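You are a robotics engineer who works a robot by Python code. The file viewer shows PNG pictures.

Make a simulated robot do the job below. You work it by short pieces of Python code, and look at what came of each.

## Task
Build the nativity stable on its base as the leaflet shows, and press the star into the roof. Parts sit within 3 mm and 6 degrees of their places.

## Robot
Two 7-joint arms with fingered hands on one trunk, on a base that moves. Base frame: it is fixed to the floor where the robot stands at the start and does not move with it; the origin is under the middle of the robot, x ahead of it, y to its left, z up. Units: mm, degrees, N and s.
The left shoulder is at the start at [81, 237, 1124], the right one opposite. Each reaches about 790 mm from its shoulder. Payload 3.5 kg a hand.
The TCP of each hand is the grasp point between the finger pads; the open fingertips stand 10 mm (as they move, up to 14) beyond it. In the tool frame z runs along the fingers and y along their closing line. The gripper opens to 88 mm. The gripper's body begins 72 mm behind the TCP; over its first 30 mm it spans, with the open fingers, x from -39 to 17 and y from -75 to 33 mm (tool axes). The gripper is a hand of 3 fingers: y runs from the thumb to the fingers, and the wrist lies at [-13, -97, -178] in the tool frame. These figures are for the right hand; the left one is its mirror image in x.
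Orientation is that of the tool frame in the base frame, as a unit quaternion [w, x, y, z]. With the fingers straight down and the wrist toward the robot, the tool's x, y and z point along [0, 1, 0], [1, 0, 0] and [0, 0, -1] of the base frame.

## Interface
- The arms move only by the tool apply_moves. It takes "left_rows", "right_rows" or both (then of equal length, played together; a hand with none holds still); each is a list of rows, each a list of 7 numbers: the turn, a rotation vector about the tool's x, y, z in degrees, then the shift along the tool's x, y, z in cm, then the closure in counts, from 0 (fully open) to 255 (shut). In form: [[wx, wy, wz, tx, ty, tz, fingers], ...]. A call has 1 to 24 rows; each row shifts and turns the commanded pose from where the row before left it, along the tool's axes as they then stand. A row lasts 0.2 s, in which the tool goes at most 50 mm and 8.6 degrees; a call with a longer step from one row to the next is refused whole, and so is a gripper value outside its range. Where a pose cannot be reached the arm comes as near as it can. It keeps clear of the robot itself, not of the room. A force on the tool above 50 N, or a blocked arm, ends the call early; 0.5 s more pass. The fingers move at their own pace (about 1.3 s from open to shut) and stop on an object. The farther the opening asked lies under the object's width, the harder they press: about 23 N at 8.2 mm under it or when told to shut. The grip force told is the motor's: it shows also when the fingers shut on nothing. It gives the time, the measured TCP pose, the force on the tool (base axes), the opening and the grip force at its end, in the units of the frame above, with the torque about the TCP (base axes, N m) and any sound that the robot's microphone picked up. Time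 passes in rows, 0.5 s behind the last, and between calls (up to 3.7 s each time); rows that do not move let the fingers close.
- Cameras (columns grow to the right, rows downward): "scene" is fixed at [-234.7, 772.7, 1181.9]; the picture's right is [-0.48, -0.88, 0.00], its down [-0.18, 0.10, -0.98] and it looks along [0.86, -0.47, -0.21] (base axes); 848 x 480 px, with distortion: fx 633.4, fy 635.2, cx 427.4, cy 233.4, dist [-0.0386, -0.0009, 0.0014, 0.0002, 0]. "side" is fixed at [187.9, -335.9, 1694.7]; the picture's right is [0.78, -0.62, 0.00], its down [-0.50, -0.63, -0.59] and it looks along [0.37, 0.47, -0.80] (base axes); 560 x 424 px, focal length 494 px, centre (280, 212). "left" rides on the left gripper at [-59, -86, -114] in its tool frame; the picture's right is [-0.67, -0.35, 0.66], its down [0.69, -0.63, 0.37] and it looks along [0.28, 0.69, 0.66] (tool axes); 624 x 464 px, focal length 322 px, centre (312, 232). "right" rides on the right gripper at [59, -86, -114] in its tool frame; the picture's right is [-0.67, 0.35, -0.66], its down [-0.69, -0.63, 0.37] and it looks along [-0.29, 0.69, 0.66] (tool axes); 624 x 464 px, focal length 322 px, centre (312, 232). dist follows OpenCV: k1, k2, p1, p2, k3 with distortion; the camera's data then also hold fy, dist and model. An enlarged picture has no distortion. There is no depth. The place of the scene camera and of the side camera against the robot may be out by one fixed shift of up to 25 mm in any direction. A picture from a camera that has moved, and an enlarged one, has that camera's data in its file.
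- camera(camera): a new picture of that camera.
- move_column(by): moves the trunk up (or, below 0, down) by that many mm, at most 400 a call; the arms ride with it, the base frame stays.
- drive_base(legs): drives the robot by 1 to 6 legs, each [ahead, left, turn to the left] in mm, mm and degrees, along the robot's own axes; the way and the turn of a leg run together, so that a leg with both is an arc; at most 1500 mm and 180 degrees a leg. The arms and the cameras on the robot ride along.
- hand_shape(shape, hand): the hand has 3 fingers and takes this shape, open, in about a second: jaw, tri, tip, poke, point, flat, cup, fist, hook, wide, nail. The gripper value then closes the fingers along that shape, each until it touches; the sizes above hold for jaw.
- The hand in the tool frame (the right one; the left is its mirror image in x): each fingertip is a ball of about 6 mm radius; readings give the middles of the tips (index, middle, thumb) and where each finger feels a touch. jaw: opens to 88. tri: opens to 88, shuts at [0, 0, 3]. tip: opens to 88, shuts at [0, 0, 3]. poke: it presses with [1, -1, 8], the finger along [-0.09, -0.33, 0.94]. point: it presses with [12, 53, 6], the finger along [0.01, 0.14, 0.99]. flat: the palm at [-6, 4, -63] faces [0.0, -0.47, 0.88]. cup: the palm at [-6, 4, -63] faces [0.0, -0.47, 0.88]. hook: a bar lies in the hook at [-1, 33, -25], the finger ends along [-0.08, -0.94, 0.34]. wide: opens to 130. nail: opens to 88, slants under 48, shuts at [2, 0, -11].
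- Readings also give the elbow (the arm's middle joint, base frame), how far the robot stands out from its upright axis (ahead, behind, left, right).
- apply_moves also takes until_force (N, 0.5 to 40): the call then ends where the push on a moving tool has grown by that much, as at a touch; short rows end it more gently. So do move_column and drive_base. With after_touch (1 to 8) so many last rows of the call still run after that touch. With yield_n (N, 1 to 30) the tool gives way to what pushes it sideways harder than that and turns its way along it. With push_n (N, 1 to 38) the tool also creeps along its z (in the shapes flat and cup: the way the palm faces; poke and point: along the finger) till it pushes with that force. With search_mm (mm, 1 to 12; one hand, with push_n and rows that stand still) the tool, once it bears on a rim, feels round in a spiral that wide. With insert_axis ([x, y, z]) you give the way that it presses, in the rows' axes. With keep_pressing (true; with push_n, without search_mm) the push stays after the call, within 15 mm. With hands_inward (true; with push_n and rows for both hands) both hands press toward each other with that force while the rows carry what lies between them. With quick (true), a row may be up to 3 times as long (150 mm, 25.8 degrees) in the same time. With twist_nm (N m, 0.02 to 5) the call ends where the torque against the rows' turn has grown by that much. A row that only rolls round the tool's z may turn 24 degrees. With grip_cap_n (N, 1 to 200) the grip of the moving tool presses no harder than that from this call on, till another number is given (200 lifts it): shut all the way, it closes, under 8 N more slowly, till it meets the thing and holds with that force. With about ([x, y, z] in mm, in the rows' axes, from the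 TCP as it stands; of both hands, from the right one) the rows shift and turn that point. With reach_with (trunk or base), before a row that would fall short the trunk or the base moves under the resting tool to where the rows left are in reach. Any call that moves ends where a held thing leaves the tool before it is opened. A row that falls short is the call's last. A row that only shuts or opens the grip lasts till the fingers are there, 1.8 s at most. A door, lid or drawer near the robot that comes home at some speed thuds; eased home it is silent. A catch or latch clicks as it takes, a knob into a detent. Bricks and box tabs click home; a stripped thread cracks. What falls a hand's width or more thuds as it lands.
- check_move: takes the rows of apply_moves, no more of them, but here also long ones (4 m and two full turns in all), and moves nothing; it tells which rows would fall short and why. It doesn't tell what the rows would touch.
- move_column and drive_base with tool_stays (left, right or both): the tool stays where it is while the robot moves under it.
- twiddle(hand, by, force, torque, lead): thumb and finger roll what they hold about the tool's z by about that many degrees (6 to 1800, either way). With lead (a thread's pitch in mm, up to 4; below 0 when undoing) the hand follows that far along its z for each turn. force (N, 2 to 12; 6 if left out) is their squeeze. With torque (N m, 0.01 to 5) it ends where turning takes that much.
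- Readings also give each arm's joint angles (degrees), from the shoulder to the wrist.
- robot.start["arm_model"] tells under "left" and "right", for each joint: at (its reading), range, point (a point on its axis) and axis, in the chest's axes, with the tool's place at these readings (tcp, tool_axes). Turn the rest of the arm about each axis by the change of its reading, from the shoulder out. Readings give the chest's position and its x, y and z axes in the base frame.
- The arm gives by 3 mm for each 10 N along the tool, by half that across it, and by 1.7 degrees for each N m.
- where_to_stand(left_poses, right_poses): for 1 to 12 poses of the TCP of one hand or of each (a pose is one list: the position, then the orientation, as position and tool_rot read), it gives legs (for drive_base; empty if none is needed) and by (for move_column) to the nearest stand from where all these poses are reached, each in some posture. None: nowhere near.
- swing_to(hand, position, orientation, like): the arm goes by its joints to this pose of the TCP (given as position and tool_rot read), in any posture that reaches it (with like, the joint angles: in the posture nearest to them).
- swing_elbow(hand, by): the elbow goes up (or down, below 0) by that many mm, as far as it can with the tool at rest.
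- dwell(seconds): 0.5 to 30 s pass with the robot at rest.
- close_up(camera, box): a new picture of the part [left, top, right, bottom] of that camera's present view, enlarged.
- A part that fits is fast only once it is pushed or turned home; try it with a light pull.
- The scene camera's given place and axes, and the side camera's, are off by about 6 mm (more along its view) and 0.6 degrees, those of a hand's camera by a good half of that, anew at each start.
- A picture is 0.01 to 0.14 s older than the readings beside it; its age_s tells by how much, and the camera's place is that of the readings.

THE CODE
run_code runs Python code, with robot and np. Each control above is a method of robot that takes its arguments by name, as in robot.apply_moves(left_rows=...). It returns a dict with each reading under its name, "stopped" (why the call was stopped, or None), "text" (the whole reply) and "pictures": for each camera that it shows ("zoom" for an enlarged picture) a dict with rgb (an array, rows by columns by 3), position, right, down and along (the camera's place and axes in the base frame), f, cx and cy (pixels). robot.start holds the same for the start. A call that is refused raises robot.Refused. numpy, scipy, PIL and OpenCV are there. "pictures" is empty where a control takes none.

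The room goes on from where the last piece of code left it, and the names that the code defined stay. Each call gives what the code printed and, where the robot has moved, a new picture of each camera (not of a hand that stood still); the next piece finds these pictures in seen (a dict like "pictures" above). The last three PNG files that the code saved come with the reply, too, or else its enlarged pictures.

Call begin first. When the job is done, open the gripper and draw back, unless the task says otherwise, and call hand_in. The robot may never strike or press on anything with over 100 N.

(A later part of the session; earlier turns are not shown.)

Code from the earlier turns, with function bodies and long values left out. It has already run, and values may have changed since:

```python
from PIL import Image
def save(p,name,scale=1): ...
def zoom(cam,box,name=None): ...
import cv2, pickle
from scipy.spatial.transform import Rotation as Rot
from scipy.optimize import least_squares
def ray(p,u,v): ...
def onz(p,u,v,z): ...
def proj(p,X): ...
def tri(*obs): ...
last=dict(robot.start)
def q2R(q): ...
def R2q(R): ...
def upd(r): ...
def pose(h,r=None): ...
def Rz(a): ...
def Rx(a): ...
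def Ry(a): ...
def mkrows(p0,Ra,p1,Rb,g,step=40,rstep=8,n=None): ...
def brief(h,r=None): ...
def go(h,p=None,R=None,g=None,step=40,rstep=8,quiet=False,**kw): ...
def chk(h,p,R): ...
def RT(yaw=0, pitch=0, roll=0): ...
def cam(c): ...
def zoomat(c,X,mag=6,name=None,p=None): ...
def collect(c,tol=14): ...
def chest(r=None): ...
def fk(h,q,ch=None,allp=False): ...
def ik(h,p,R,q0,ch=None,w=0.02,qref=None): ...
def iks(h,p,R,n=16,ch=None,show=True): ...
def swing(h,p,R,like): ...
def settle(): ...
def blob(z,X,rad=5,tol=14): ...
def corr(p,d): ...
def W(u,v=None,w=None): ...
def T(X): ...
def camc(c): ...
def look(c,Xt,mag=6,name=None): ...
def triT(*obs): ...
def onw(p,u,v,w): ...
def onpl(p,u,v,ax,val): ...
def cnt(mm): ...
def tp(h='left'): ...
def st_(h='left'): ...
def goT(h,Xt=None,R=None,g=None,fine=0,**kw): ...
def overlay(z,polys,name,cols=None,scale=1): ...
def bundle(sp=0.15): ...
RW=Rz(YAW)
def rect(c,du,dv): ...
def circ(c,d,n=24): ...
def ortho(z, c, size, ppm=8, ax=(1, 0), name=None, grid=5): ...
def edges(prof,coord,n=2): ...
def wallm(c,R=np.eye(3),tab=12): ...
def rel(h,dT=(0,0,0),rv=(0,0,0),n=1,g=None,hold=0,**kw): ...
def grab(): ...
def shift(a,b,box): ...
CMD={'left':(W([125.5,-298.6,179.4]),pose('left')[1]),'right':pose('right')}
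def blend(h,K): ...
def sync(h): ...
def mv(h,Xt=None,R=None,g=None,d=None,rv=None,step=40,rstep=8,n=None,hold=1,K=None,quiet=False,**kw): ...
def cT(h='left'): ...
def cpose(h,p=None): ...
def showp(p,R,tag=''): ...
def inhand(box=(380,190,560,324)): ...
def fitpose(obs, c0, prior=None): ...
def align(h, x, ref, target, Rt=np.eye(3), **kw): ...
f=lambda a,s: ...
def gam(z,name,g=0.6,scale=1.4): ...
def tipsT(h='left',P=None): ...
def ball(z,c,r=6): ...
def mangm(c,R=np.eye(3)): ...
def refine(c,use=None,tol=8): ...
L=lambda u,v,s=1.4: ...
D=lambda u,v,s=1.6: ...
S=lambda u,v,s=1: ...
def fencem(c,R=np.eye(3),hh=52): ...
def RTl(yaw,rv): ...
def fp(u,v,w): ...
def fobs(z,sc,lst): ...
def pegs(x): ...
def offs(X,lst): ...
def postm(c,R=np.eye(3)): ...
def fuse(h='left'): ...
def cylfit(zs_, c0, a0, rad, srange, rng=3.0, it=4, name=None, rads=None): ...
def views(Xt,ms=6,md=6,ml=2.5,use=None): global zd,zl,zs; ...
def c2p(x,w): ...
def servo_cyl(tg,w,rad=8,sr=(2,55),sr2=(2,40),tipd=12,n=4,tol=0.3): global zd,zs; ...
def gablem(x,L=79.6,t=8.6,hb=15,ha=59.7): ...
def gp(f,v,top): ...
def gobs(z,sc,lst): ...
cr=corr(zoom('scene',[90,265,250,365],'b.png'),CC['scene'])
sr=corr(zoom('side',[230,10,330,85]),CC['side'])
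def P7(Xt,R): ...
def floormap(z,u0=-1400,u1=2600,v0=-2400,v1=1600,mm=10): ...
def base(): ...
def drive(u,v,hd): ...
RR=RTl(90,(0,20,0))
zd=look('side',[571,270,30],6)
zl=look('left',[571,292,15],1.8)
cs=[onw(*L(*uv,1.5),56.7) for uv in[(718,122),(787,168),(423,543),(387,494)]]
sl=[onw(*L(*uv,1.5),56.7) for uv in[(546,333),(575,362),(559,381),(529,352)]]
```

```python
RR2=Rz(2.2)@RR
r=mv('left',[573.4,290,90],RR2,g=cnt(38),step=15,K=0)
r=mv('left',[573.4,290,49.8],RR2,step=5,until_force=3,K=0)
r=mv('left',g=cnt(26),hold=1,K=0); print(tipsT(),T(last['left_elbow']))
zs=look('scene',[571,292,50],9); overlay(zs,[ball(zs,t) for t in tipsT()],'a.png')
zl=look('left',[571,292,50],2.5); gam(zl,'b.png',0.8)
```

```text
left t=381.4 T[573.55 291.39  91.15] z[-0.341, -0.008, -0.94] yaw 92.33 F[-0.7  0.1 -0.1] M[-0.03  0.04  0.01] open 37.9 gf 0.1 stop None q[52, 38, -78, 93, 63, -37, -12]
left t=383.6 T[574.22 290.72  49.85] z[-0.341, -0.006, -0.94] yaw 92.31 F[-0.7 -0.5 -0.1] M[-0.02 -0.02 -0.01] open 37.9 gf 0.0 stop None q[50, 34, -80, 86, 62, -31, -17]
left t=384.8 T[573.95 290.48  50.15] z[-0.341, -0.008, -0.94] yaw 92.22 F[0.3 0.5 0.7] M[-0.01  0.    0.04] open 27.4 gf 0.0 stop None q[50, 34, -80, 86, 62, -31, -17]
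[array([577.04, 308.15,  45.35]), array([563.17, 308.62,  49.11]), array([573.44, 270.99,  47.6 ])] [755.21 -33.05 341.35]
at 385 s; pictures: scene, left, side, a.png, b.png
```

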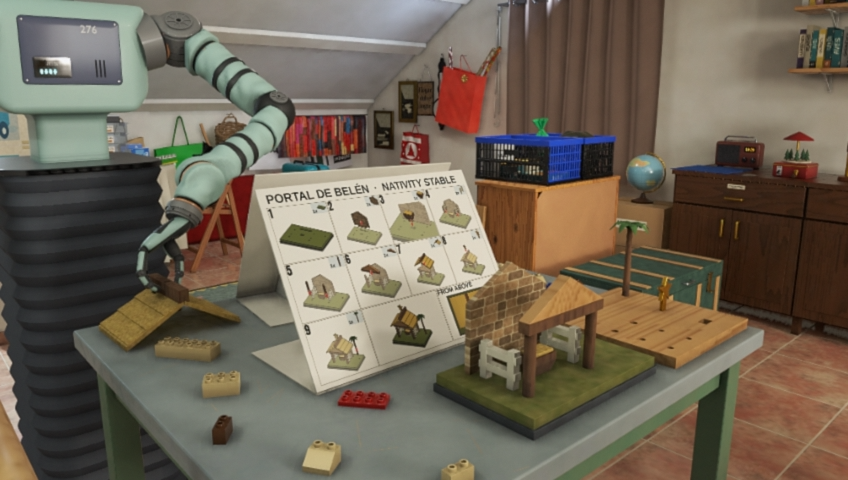

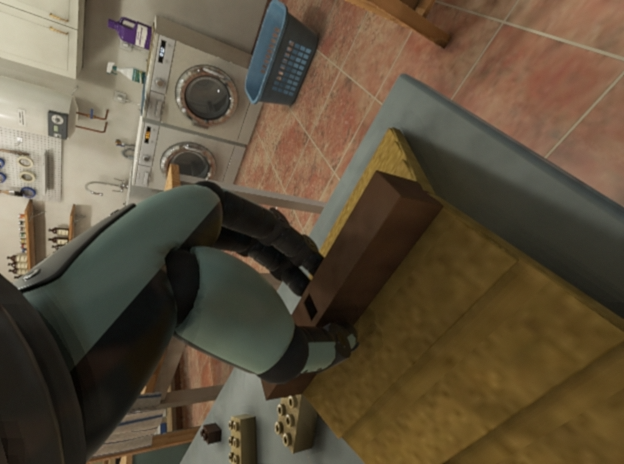

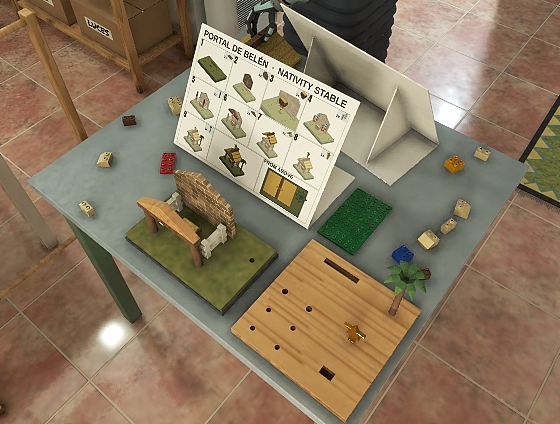

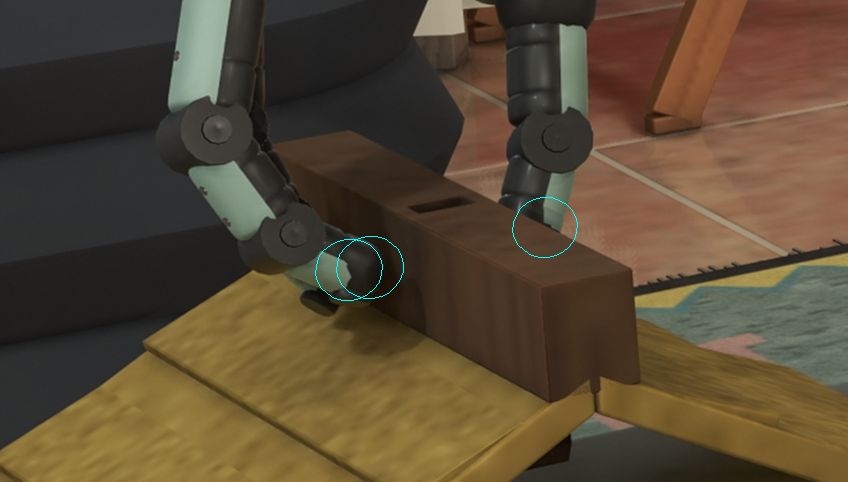

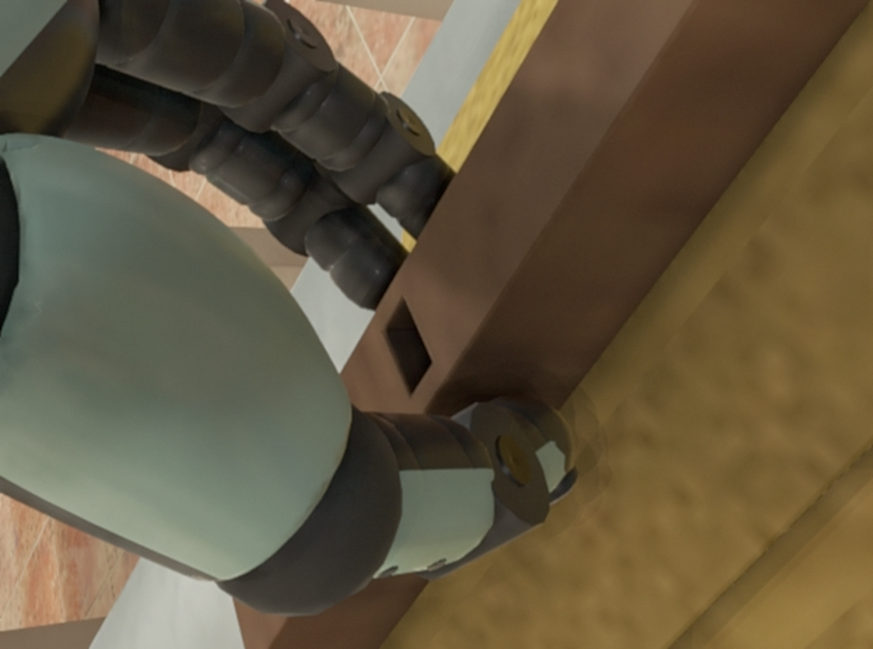

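```python
r=mv('left',d=(-0.5,-0.7,-1.5),K=0,quiet=True)
r=mv('left',g=255,hold=8,K=0,grip_cap_n=15); print(last['left_fingertips'],np.array(last['left_mean force'])@RW)
box=[290,160,470,340]
i0=zoom('left',box)
r=mv('left',d=(0,0,6),step=1.5,hold=4,K=0); print(last['left_mean force']); i1=zoom('left',box)
r=mv('left',d=(0,0,14),step=3,hold=6,K=0); print(last['left_mean force']); i2=zoom('left',box)
Image.fromarray(np.hstack([i0['rgb'],i2['rgb']])).save('a.png')
zs=look('scene',[571,292,35],5,'b.png')
```

```text
left t=387.8 T[572.64 289.65  48.55] z[-0.341, -0.008, -0.94] yaw 92.22 F[ 0.2 -0.1 -0.2] M[ 0.    0.01 -0.02] open 13.5 gf 15.4 stop None q[50, 34, -80, 86, 62, -31, -18]
    ['left_touch: [[-5.3, 9.3, 3.1], [10.0, 8.7, 3.1], [0.0, -9.1, 1.8]]']
[[-5.6, 12.2, 2.9], [10.1, 13.0, 2.7], [0.4, -13.2, 2.7]] [-0.07  0.08  0.17]
left t=390.0 T[572.45 290.2   54.85] z[-0.341, -0.008, -0.94] yaw 92.22 F[-0.1 -0.3 -1.3] M[ 0.    0.   -0.02] open 13.5 gf 15.2 stop None q[50, 34, -80, 87, 62, -32, -17]
    ['left_touch: [[-5.3, 9.2, 2.6], [10.5, 9.1, 3.4], [0.6, -9.5, 2.6]]']
[0.19, -0.01, -1.39]
left t=392.3 T[570.8  289.25  67.95] z[-0.341, -0.008, -0.94] yaw 92.22 F[-0.8  1.2 -0.7] M[ 0.02 -0.   -0.02] open 13.5 gf 14.9 stop None q[51, 36, -79, 89, 63, -34, -15]
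    ['left_touch: [[-5.0, 8.9, 2.9], [9.1, 9.3, 3.1], [0.5, -8.8, 1.7]]']
[-0.1, 0.09, -1.44]
at 392 s; pictures: scene, left, side, a.png, b.png
```

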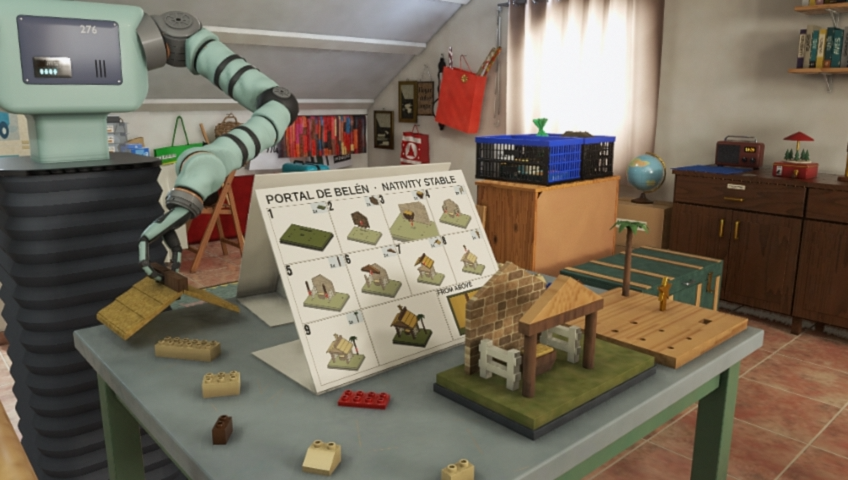

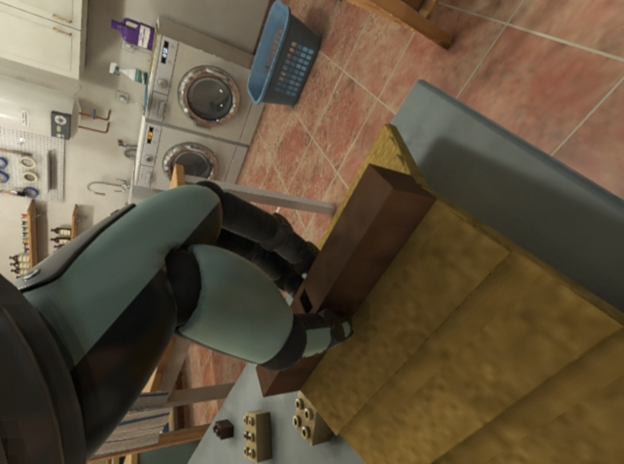

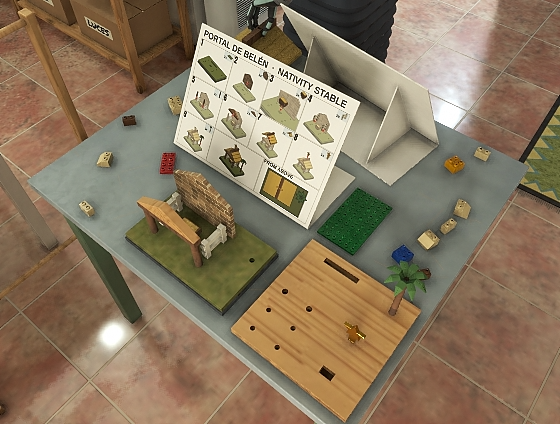

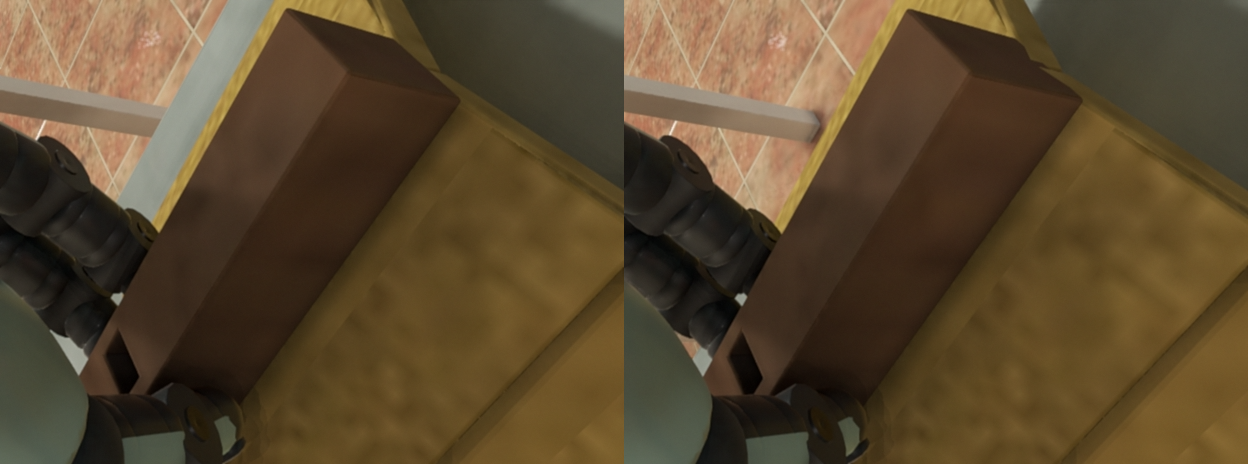

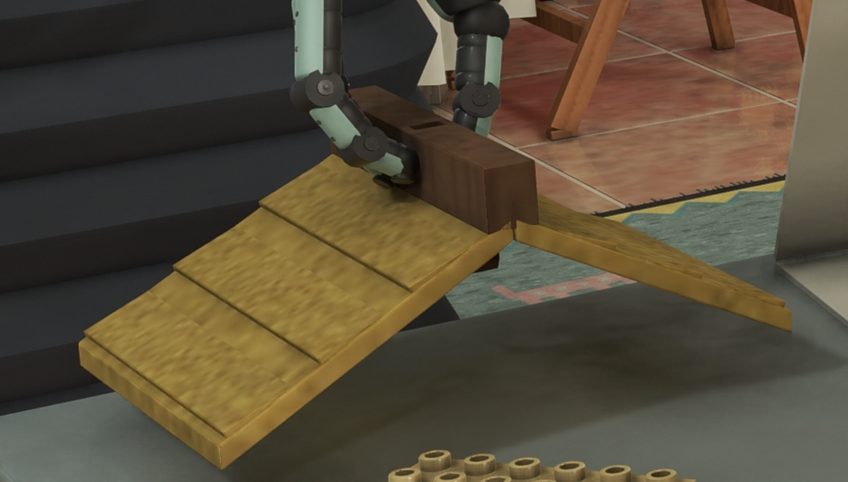

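```python
upd(robot.dwell(seconds=10)); i3=zoom('left',box); print(shift(i2,i3,(300,40,470,130)),shift(i2,i3,(95,320,150,400)),last['left_opening'],last['left_grip_force'])
r=mv('left',[585,292,200],step=15,hold=1); 
r=mv('left',[600,230,450],RR,step=20,hold=3); i4=zoom('left',box); print(shift(i2,i4,(300,40,420,130)),shift(i2,i4,(95,320,150,400)))
zs=look('scene',[600,230,410],5); gam(zs,'a.png',0.7,1.2)
```

```text
[-1.7  -9.38] [ 1.09 -3.  ] 13.9 15.0
left t=404.5 T[583.91 292.3  201.25] z[-0.341, -0.008, -0.94] yaw 92.22 F[ 0.4  0.1 -0.9] M[-0.02  0.01  0.  ] open 13.9 gf 14.8 stop None q[62, 46, -74, 110, 70, -49, 1]
    ['left_touch: [[-5.0, 9.5, 3.1], [10.5, 9.1, 2.9], [-0.4, -9.0, 2.3]]']
left t=408.0 T[600.06 230.64 449.35] z[-0.339, -0.0, -0.941] yaw 90.27 F[ 0.1 -0.6 -1.8] M[ 0.01 -0.    0.01] open 13.9 gf 15.0 stop None q[87, 68, -61, 120, 119, -65, -6]
    ['left_touch: [[-4.8, 9.0, 2.4], [10.2, 8.4, 2.9], [1.1, -8.3, 1.9]]']
[4.16 4.74] [-2.12  0.05]
at 408 s; pictures: scene, left, side, a.png
```

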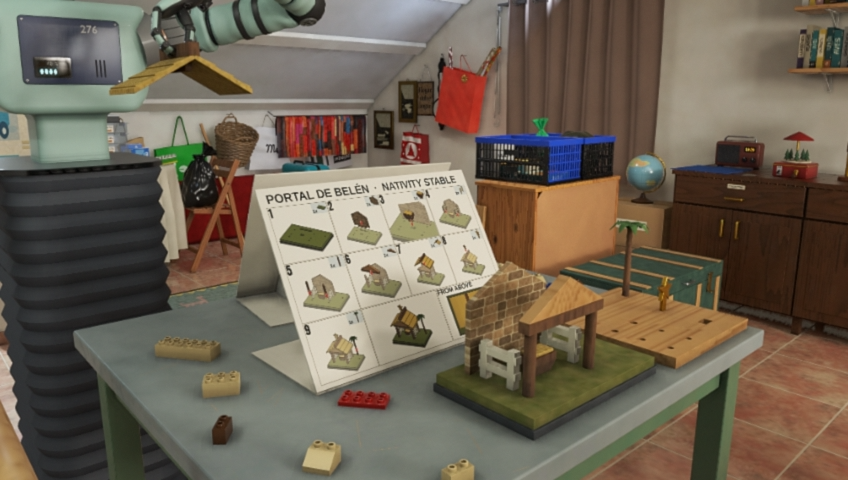

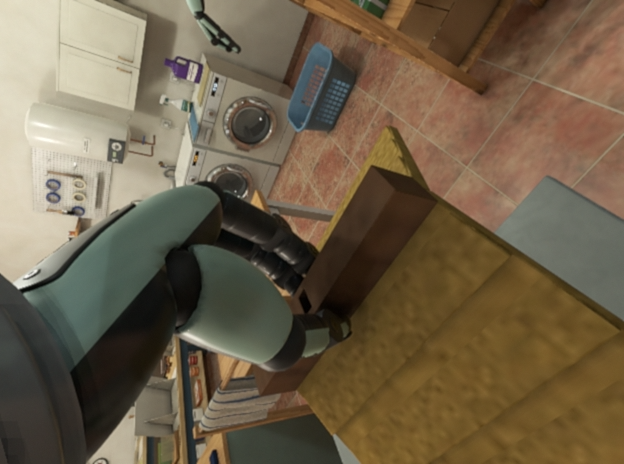

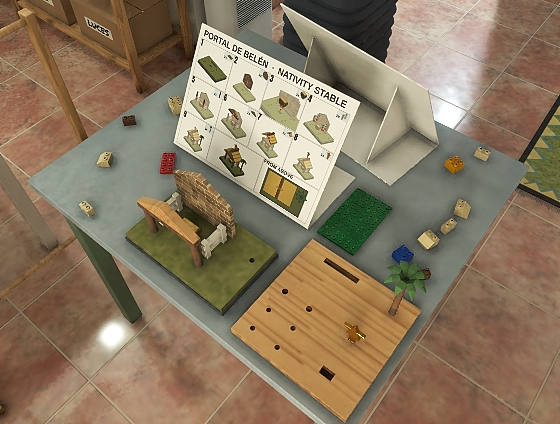

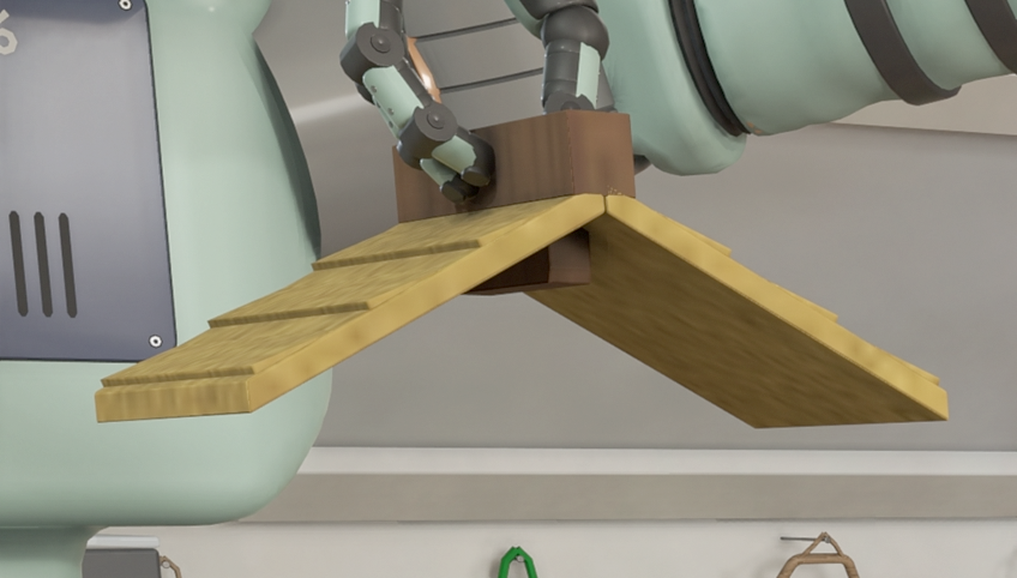

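```python
def held():
    i=zoom('left',box); print('   shift',shift(i4,i,(300,40,420,130)),shift(i4,i,(95,320,150,400)),last['left_opening'],last['left_grip_force'],last.get('left_touch')); return i
drive(1015,-860,180); i5=held()
drive(base()[0],base()[1],90); i5=held()
Image.fromarray(np.hstack([i4['rgb'],i5['rgb']])).save('a.png')
```

```text
drive [   5.69 1176.13] -0.4 -> [1007.66 -864.58 -180.3 ] None stands [429.0, 242.0, 504.0, 555.0] []
   shift [ -6.64 -11.1 ] [ 4.16 -2.2 ] 13.8 15.0 [[-4.6, 9.0, 3.5], [9.2, 8.7, 3.2], [-0.7, -9.4, 2.7]]
drive [0. 0.] -89.7 -> [1007.76 -863.27   89.5 ] None stands [430.0, 247.0, 504.0, 555.0] []
   shift [-254.22  332.87] [1.26 1.2 ] 13.7 14.8 [[-5.7, 8.7, 2.1], [10.0, 8.7, 3.7], [-0.2, -9.0, 1.6]]
at 419 s; pictures: scene, right, left, side, a.png
```

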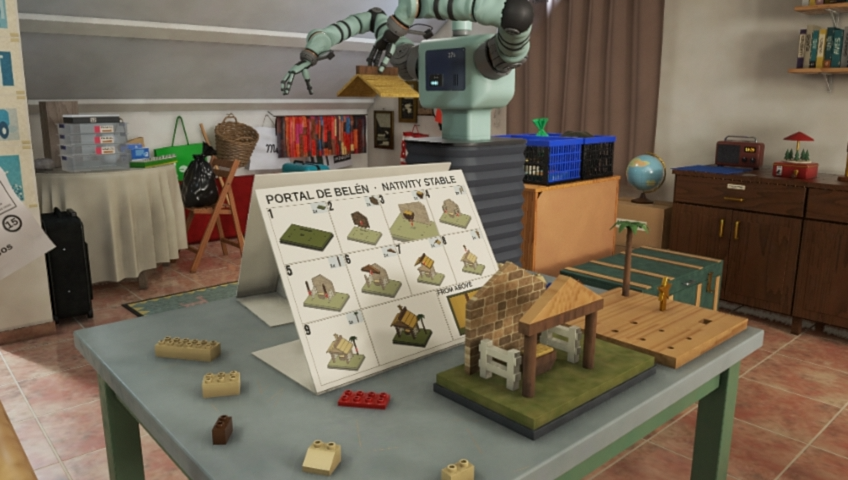

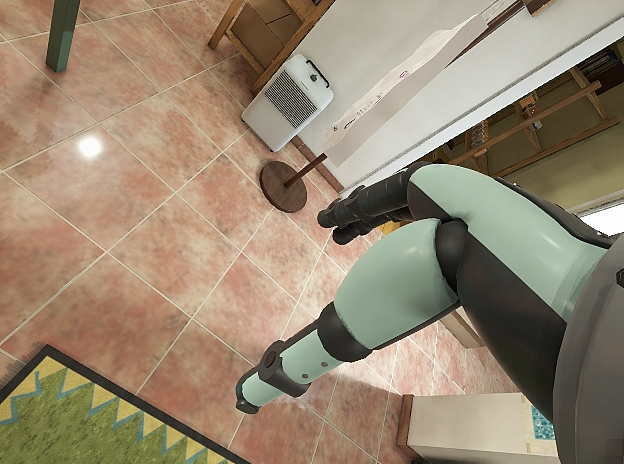

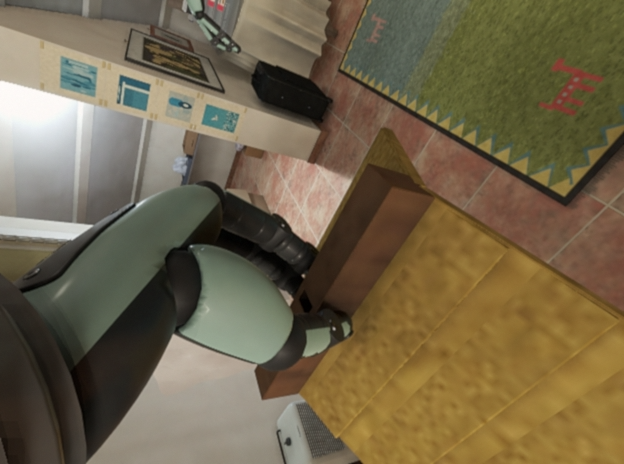

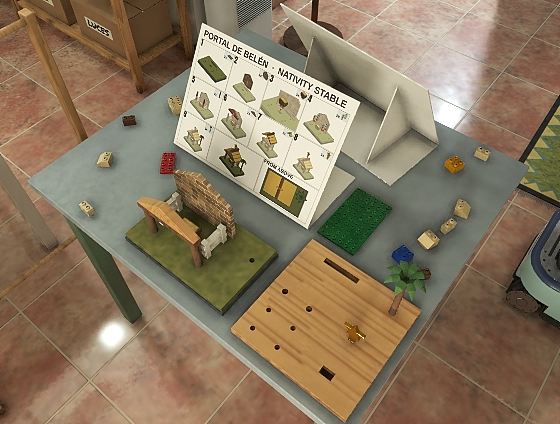

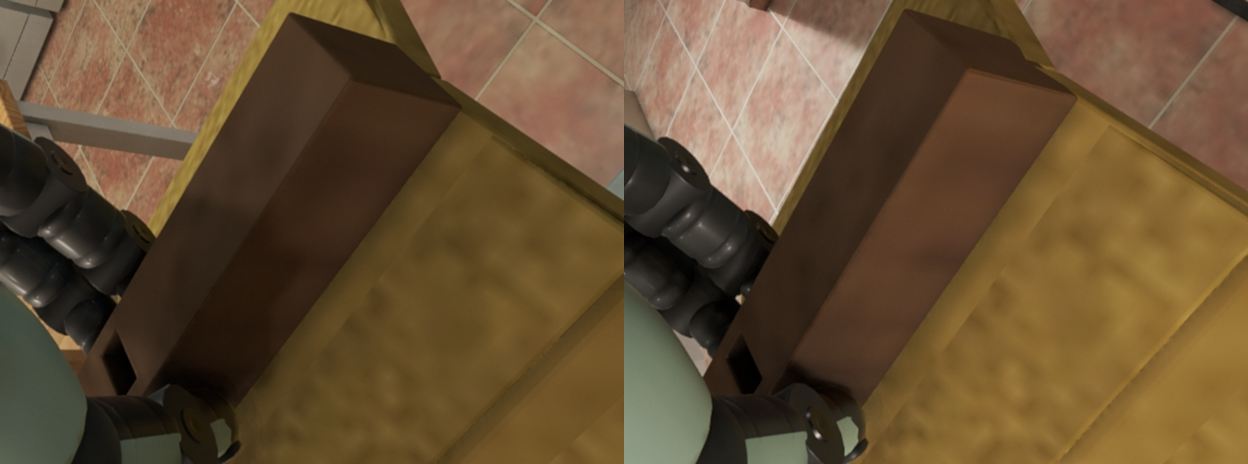

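```python
drive(base()[0],base()[1],0); 
drive(300,-875,0); drive(-495,-880,0); i5=held()
drive(-495,-150,0); i5=held()
drive(-465,-150,0)
print(tp('left'),tp('right'))
Image.fromarray(np.hstack([i4['rgb'],i5['rgb']])).save('a.png')
```

```text
drive [0. 0.] -89.5 -> [1009.27 -861.15   -0.2 ] None stands [430.0, 255.0, 504.0, 555.0] []
drive [-709.22  -16.3 ] 0.2 -> [ 298.96 -871.87   -0.1 ] None stands [430.0, 256.0, 504.0, 556.0] []
drive [-793.94   -9.5 ] 0.1 -> [-488.29 -885.68    0.8 ] None stands [431.0, 248.0, 504.0, 555.0] []
   shift [-299.51  249.43] [1.38 2.32] 13.3 14.5 [[-5.2, 9.5, 3.4], [9.8, 8.8, 2.4], [1.4, -9.7, 2.3]]
drive [  3.59 735.71] -0.8 -> [-494.89 -150.67   -0.2 ] None stands [430.0, 247.0, 504.0, 555.0] []
   shift [-255.05  332.44] [1.23 3.58] 13.3 14.9 [[-5.1, 8.8, 3.1], [10.2, 8.7, 3.6], [-0.2, -9.1, 3.0]]
drive [29.89  0.77] 0.2 -> [-461.77 -148.5     0.3 ] None stands [429.0, 258.0, 504.0, 555.0] []
[-50.34 -63.19 449.05] [-114.81 -603.64  394.65]
at 440 s; pictures: scene, right, left, side, a.png
```

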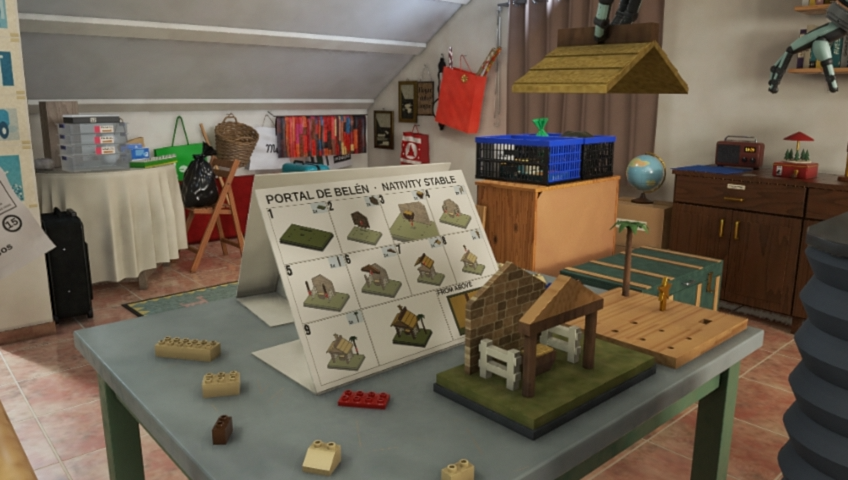

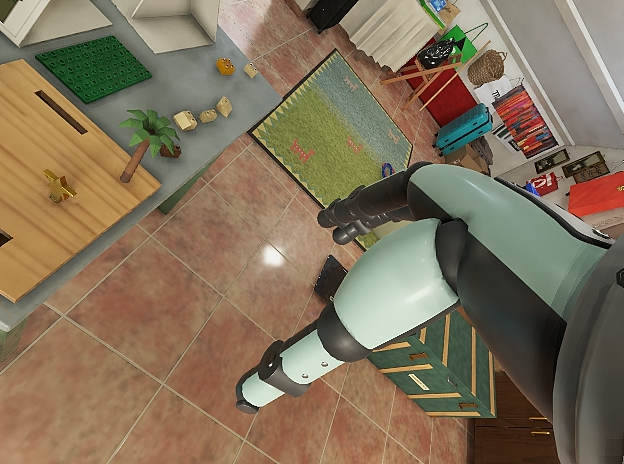

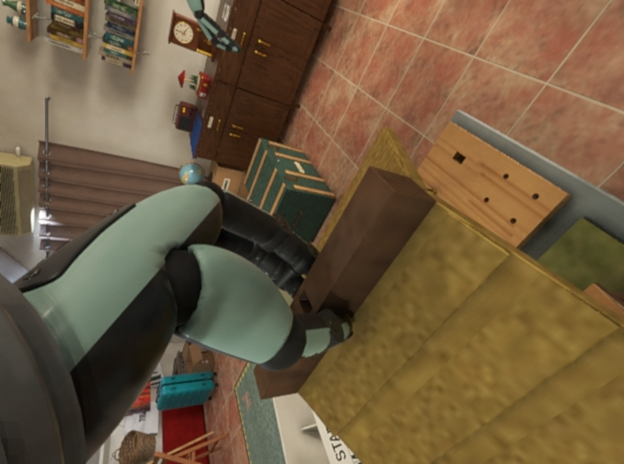

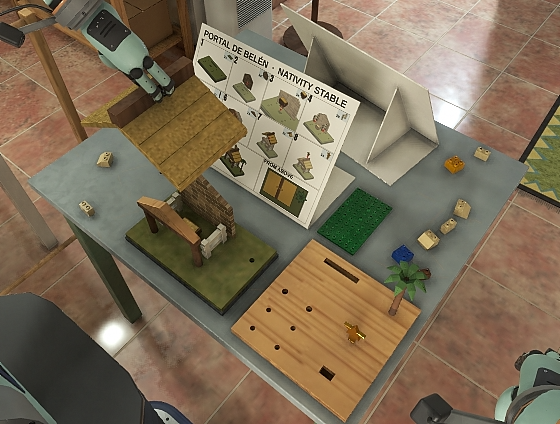

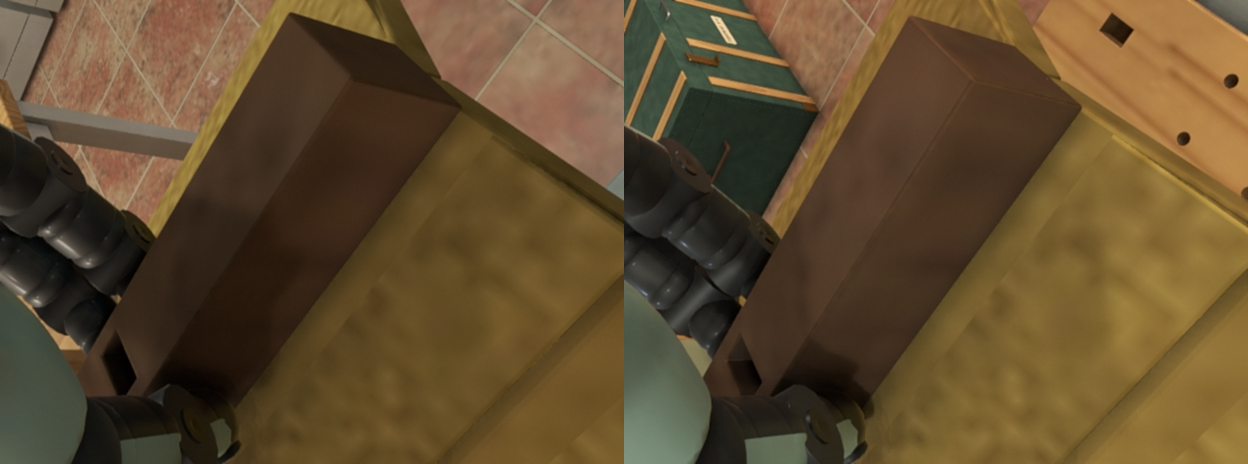

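```python
def roofpts(L=67.5,hw=100,he=82): return
obs=[((-1,8.8,0),(570,111)),((-1,-8.8,0),(630,114)),((1,8.8,0),(392,148))]
ev=[((-1,1),(250,411)),((1,1),(98,421)),((-1,-1),(948,419)),((1,-1),(756,428))]
def f(x):
    R=Rot.from_rotvec(np.radians(x[3:6])).as_matrix(); o=[]
    for m,uv in obs: o.append(proj(zs,W(R@np.array([67.7*m[0],m[1],0])+x[:3]))-np.array(uv)/1.2)
    for m,uv in ev: o.append(proj(zs,W(R@np.array([67.7*m[0],m[1]*x[6],-x[7]])+x[:3]))-np.array(uv)/1.2)
    for s_,uv in[(1,(549,284)),(-1,(590,283))]: o.append(proj(zs,W(R@np.array([-x[8],s_*x[9],-x[10]])+x[:3]))-np.array(uv)/1.2)
    o.append(proj(zs,W(R@np.array([-67.7,0,-x[11]])+x[:3]))-np.array((605,212))/1.2)
    return np.r_[np.concatenate(o),(x[:3]-[597.5,230,458])/2]
s=least_squares(f,[598,230,458,0,0,0,100,82,40,7,45,28]); print(s.x,s.fun.round(1))
zt=zoom('side',[255,160,315,220]); save(zt,'a.png',1.6)
zt2=zoom('scene',[435,275,515,345],'b.png')
```

```text
[598.78 232.8  457.97   0.01   0.84   0.15  99.59  81.87  37.8    5.88  44.52  26.55] [-2.1 -0.2  0.1  0.7  0.6 -0.4  0.4 -0.4 -0.1  0.2  0.7  0.2 -0.4  0.   0.  -1.  -0.   1.   1.1 -0.1  0.6  1.4 -0. ]
at 440 s; pictures: a.png, b.png
```

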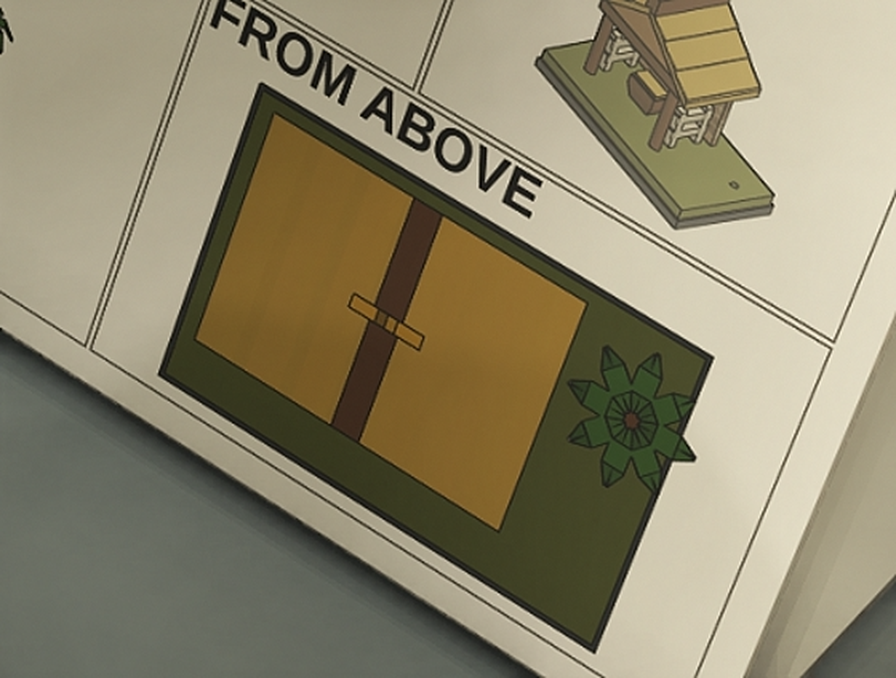

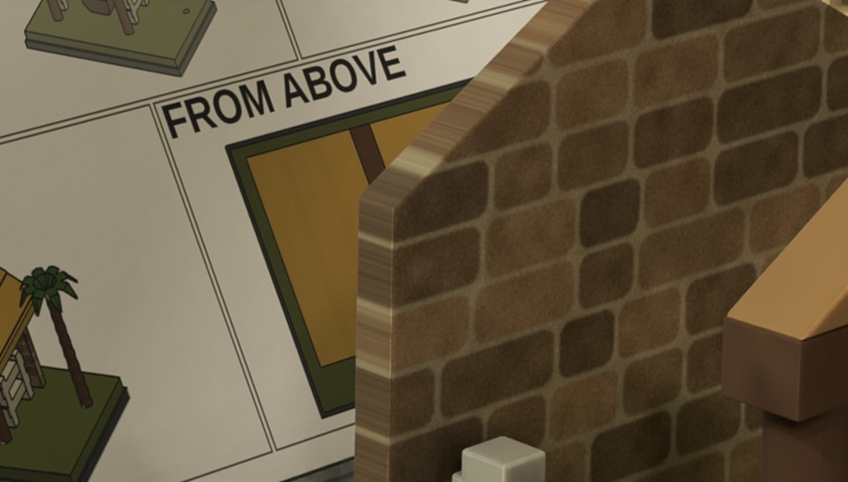

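```python
Hm=cv2.getPerspectiveTransform(np.float32([(260,82),(715,355),(595,652),(158,374)]),np.float32([(77.3,112.3),(77.3,-172.3),(-97.3,-172.3),(-97.3,112.3)]))
q=cv2.perspectiveTransform(np.float32([[(274,113),(587,302),(500,531),(196,340),(386,322),(631,421),(695,460),(607,346),(659,352),(568,381),(569,441),(604,486),(694,401)]]),Hm)[0]; print(q)
dq=q[6:]-q[5]; print(np.degrees(np.arctan2(dq[:,1],dq[:,0])),np.linalg.norm(dq,axis=1))
def roofm(x,L=67.7):
    R=Rot.from_rotvec(np.radians(x[3:])).as_matrix(); o=[rect([0,0,0],2*L,17.6)]
    for du in(-L,L): o.append(np.array([[du,99.6,-74.5],[du,99.6,-81.9],[du,0,-26.5],[du,-99.6,-81.9],[du,-99.6,-74.5]]))
    for dv in(-99.6,99.6): o.append(np.array([[-L,dv,-81.9],[L,dv,-81.9]]))
    return [a@R.T+x[:3] for a in o]
RF2=RTl(-90,(0,-20,0))
r=mv('left',[-3,0,330],RF2,step=20,hold=0)
r=mv('left',[-3,0,215],RF2,step=12,hold=3)
xt=np.array([0,0,223.5,0,0,0])
zs=look('scene',[0,0,170],4); overlay(zs,roofm(xt),'a.png',scale=1.3)
zd=look('side',[0,0,170],3.5); overlay(zd,roofm(xt),'b.png',scale=1.7)
```

```text
[[  66.45   98.87]
 [  66.22  -99.4 ]
 [ -67.93 -100.49]
 [ -68.21   97.86]
 [  -1.32   -0.71]
 [  23.1  -144.32]
 [  23.16 -183.17]
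 [  51.33 -117.86]
 [  63.15 -144.57]
 [  23.8  -105.28]
 [  -4.26 -117.52]
 [ -15.32 -143.77]
 [  50.26 -171.13]]
[-89.91  43.15  -0.36  88.97 135.59 179.18 -44.63] [38.85 38.7  40.05 39.04 38.3  38.43 38.16]
left t=442.5 T[ -1.57   1.97 329.25] z[0.343, 0.003, -0.939] yaw -89.92 F[-0.3  0.4  0.2] M[0. 0. 0.] open 13.3 gf 15.0 stop None q[67, 69, -62, 112, 112, -56, -28]
    ['left_touch: [[-5.6, 9.1, 3.2], [10.1, 8.9, 2.3], [-0.8, -9.1, 1.7]]']
left t=445.2 T[ -1.76  -0.66 215.95] z[0.343, 0.003, -0.939] yaw -89.92 F[ 0.2  0.3 -1.5] M[-0.04 -0.01 -0.01] open 13.3 gf 14.7 stop None q[55, 62, -65, 107, 97, -46, -34]
    ['left_touch: [[-5.3, 8.6, 2.7], [10.1, 8.9, 3.2], [0.1, -9.4, 1.6]]']
at 445 s; pictures: scene, left, side, a.png, b.png
```

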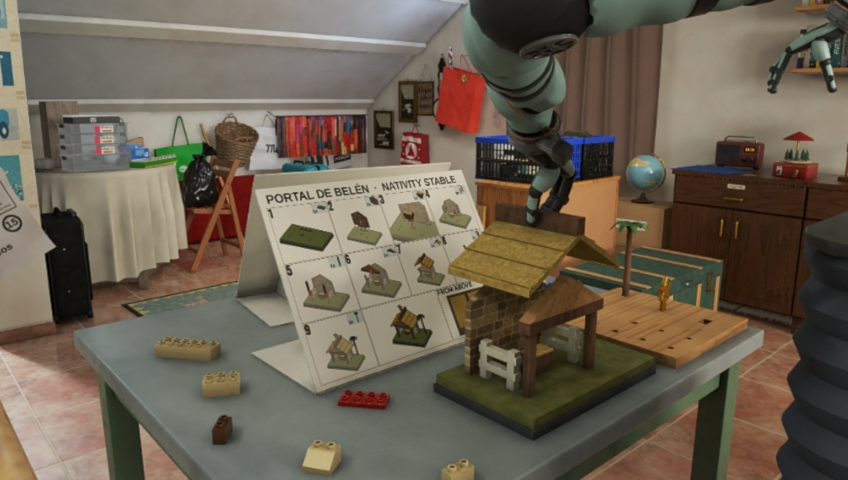

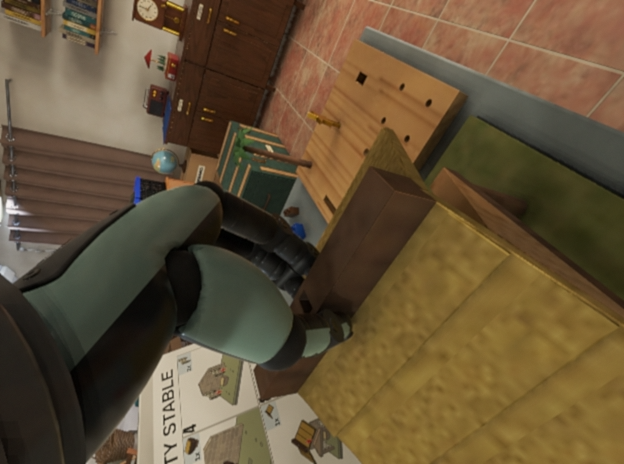

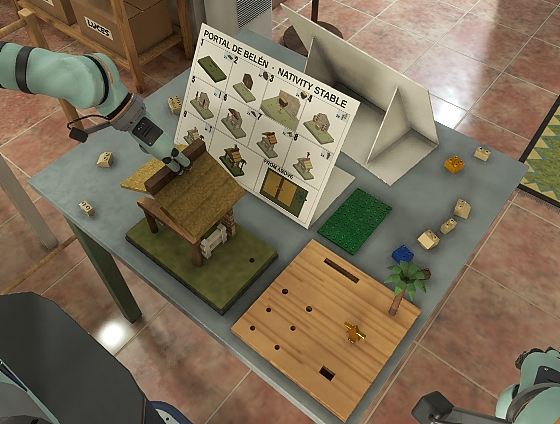

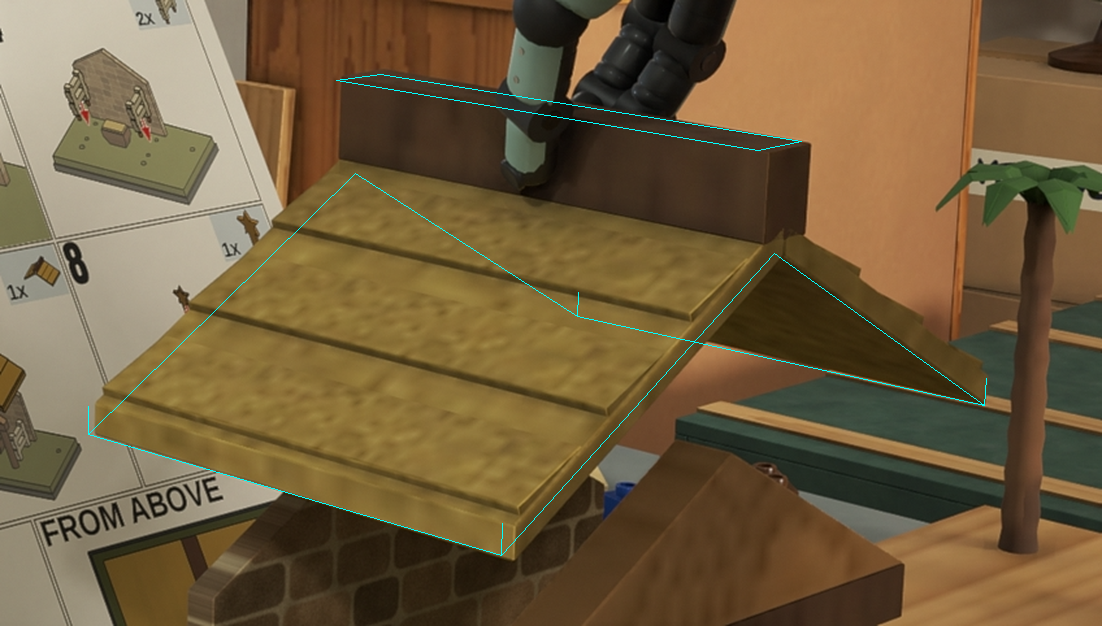

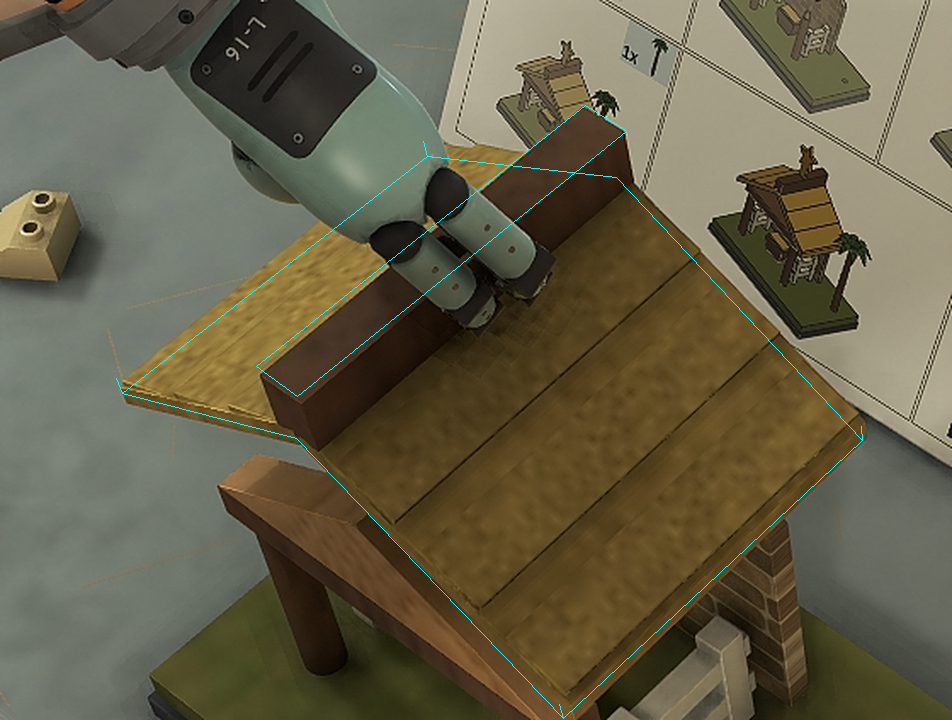

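```python
def rp(k,a,b): return (67.7*a,8.8*b,0) if k=='r' else (67.7*a,99.6*b,-81.9)
def robs(z,sc,lst): return [(z,rp(*m),uv,sc) for m,uv in lst]
x=fitpose(robs(zs,1.3,[(('r',1,1),(340,82)),(('r',-1,1),(767,149)),(('r',-1,-1),(810,142)),(('e',1,1),(93,434)),(('e',-1,1),(514,559)),(('e',-1,-1),(986,404))])
 +robs(zd,1.7,[(('r',-1,1),(260,375)),(('r',-1,-1),(301,405)),(('r',1,1),(587,107)),(('r',1,-1),(626,131)),(('e',-1,1),(125,402)),(('e',1,-1),(866,438))]),[0,0,223])
r=align('left',x,(0,0,0),(-0.3,-0.1,194),step=5,hold=4,K=0)
xt=np.array([-0.3,-0.1,194,0,0,0])
zs=look('scene',[0,0,145],4); overlay(zs,roofm(xt),'a.png',scale=1.3)
zd=look('side',[0,0,140],3.4); overlay(zd,roofm(xt),'b.png',scale=1.7)
```

```text
pose [ -0.71  -1.53 223.42  -0.14  -0.36   0.79] res [ 0.1 -0.6  0.1  0.7 -0.2  0.2  0.4  0.1  0.  -0.4 -0.1  0.1  0.1 -0.4  0.4 -0.7 -0.8  0.1 -0.   0.4  0.  -0.   0.2  0.2]
left t=447.3 T[ -2.35  -0.11 185.85] z[0.339, -0.004, -0.941] yaw -90.99 F[-0.6  0.  -2.1] M[0.   0.01 0.  ] open 13.3 gf 15.0 stop None q[52, 60, -66, 104, 97, -45, -39]
    ['left_touch: [[-4.9, 9.4, 3.0], [10.0, 8.9, 3.1], [-0.3, -9.7, 2.5]]']
at 447 s; pictures: scene, left, side, a.png, b.png
```

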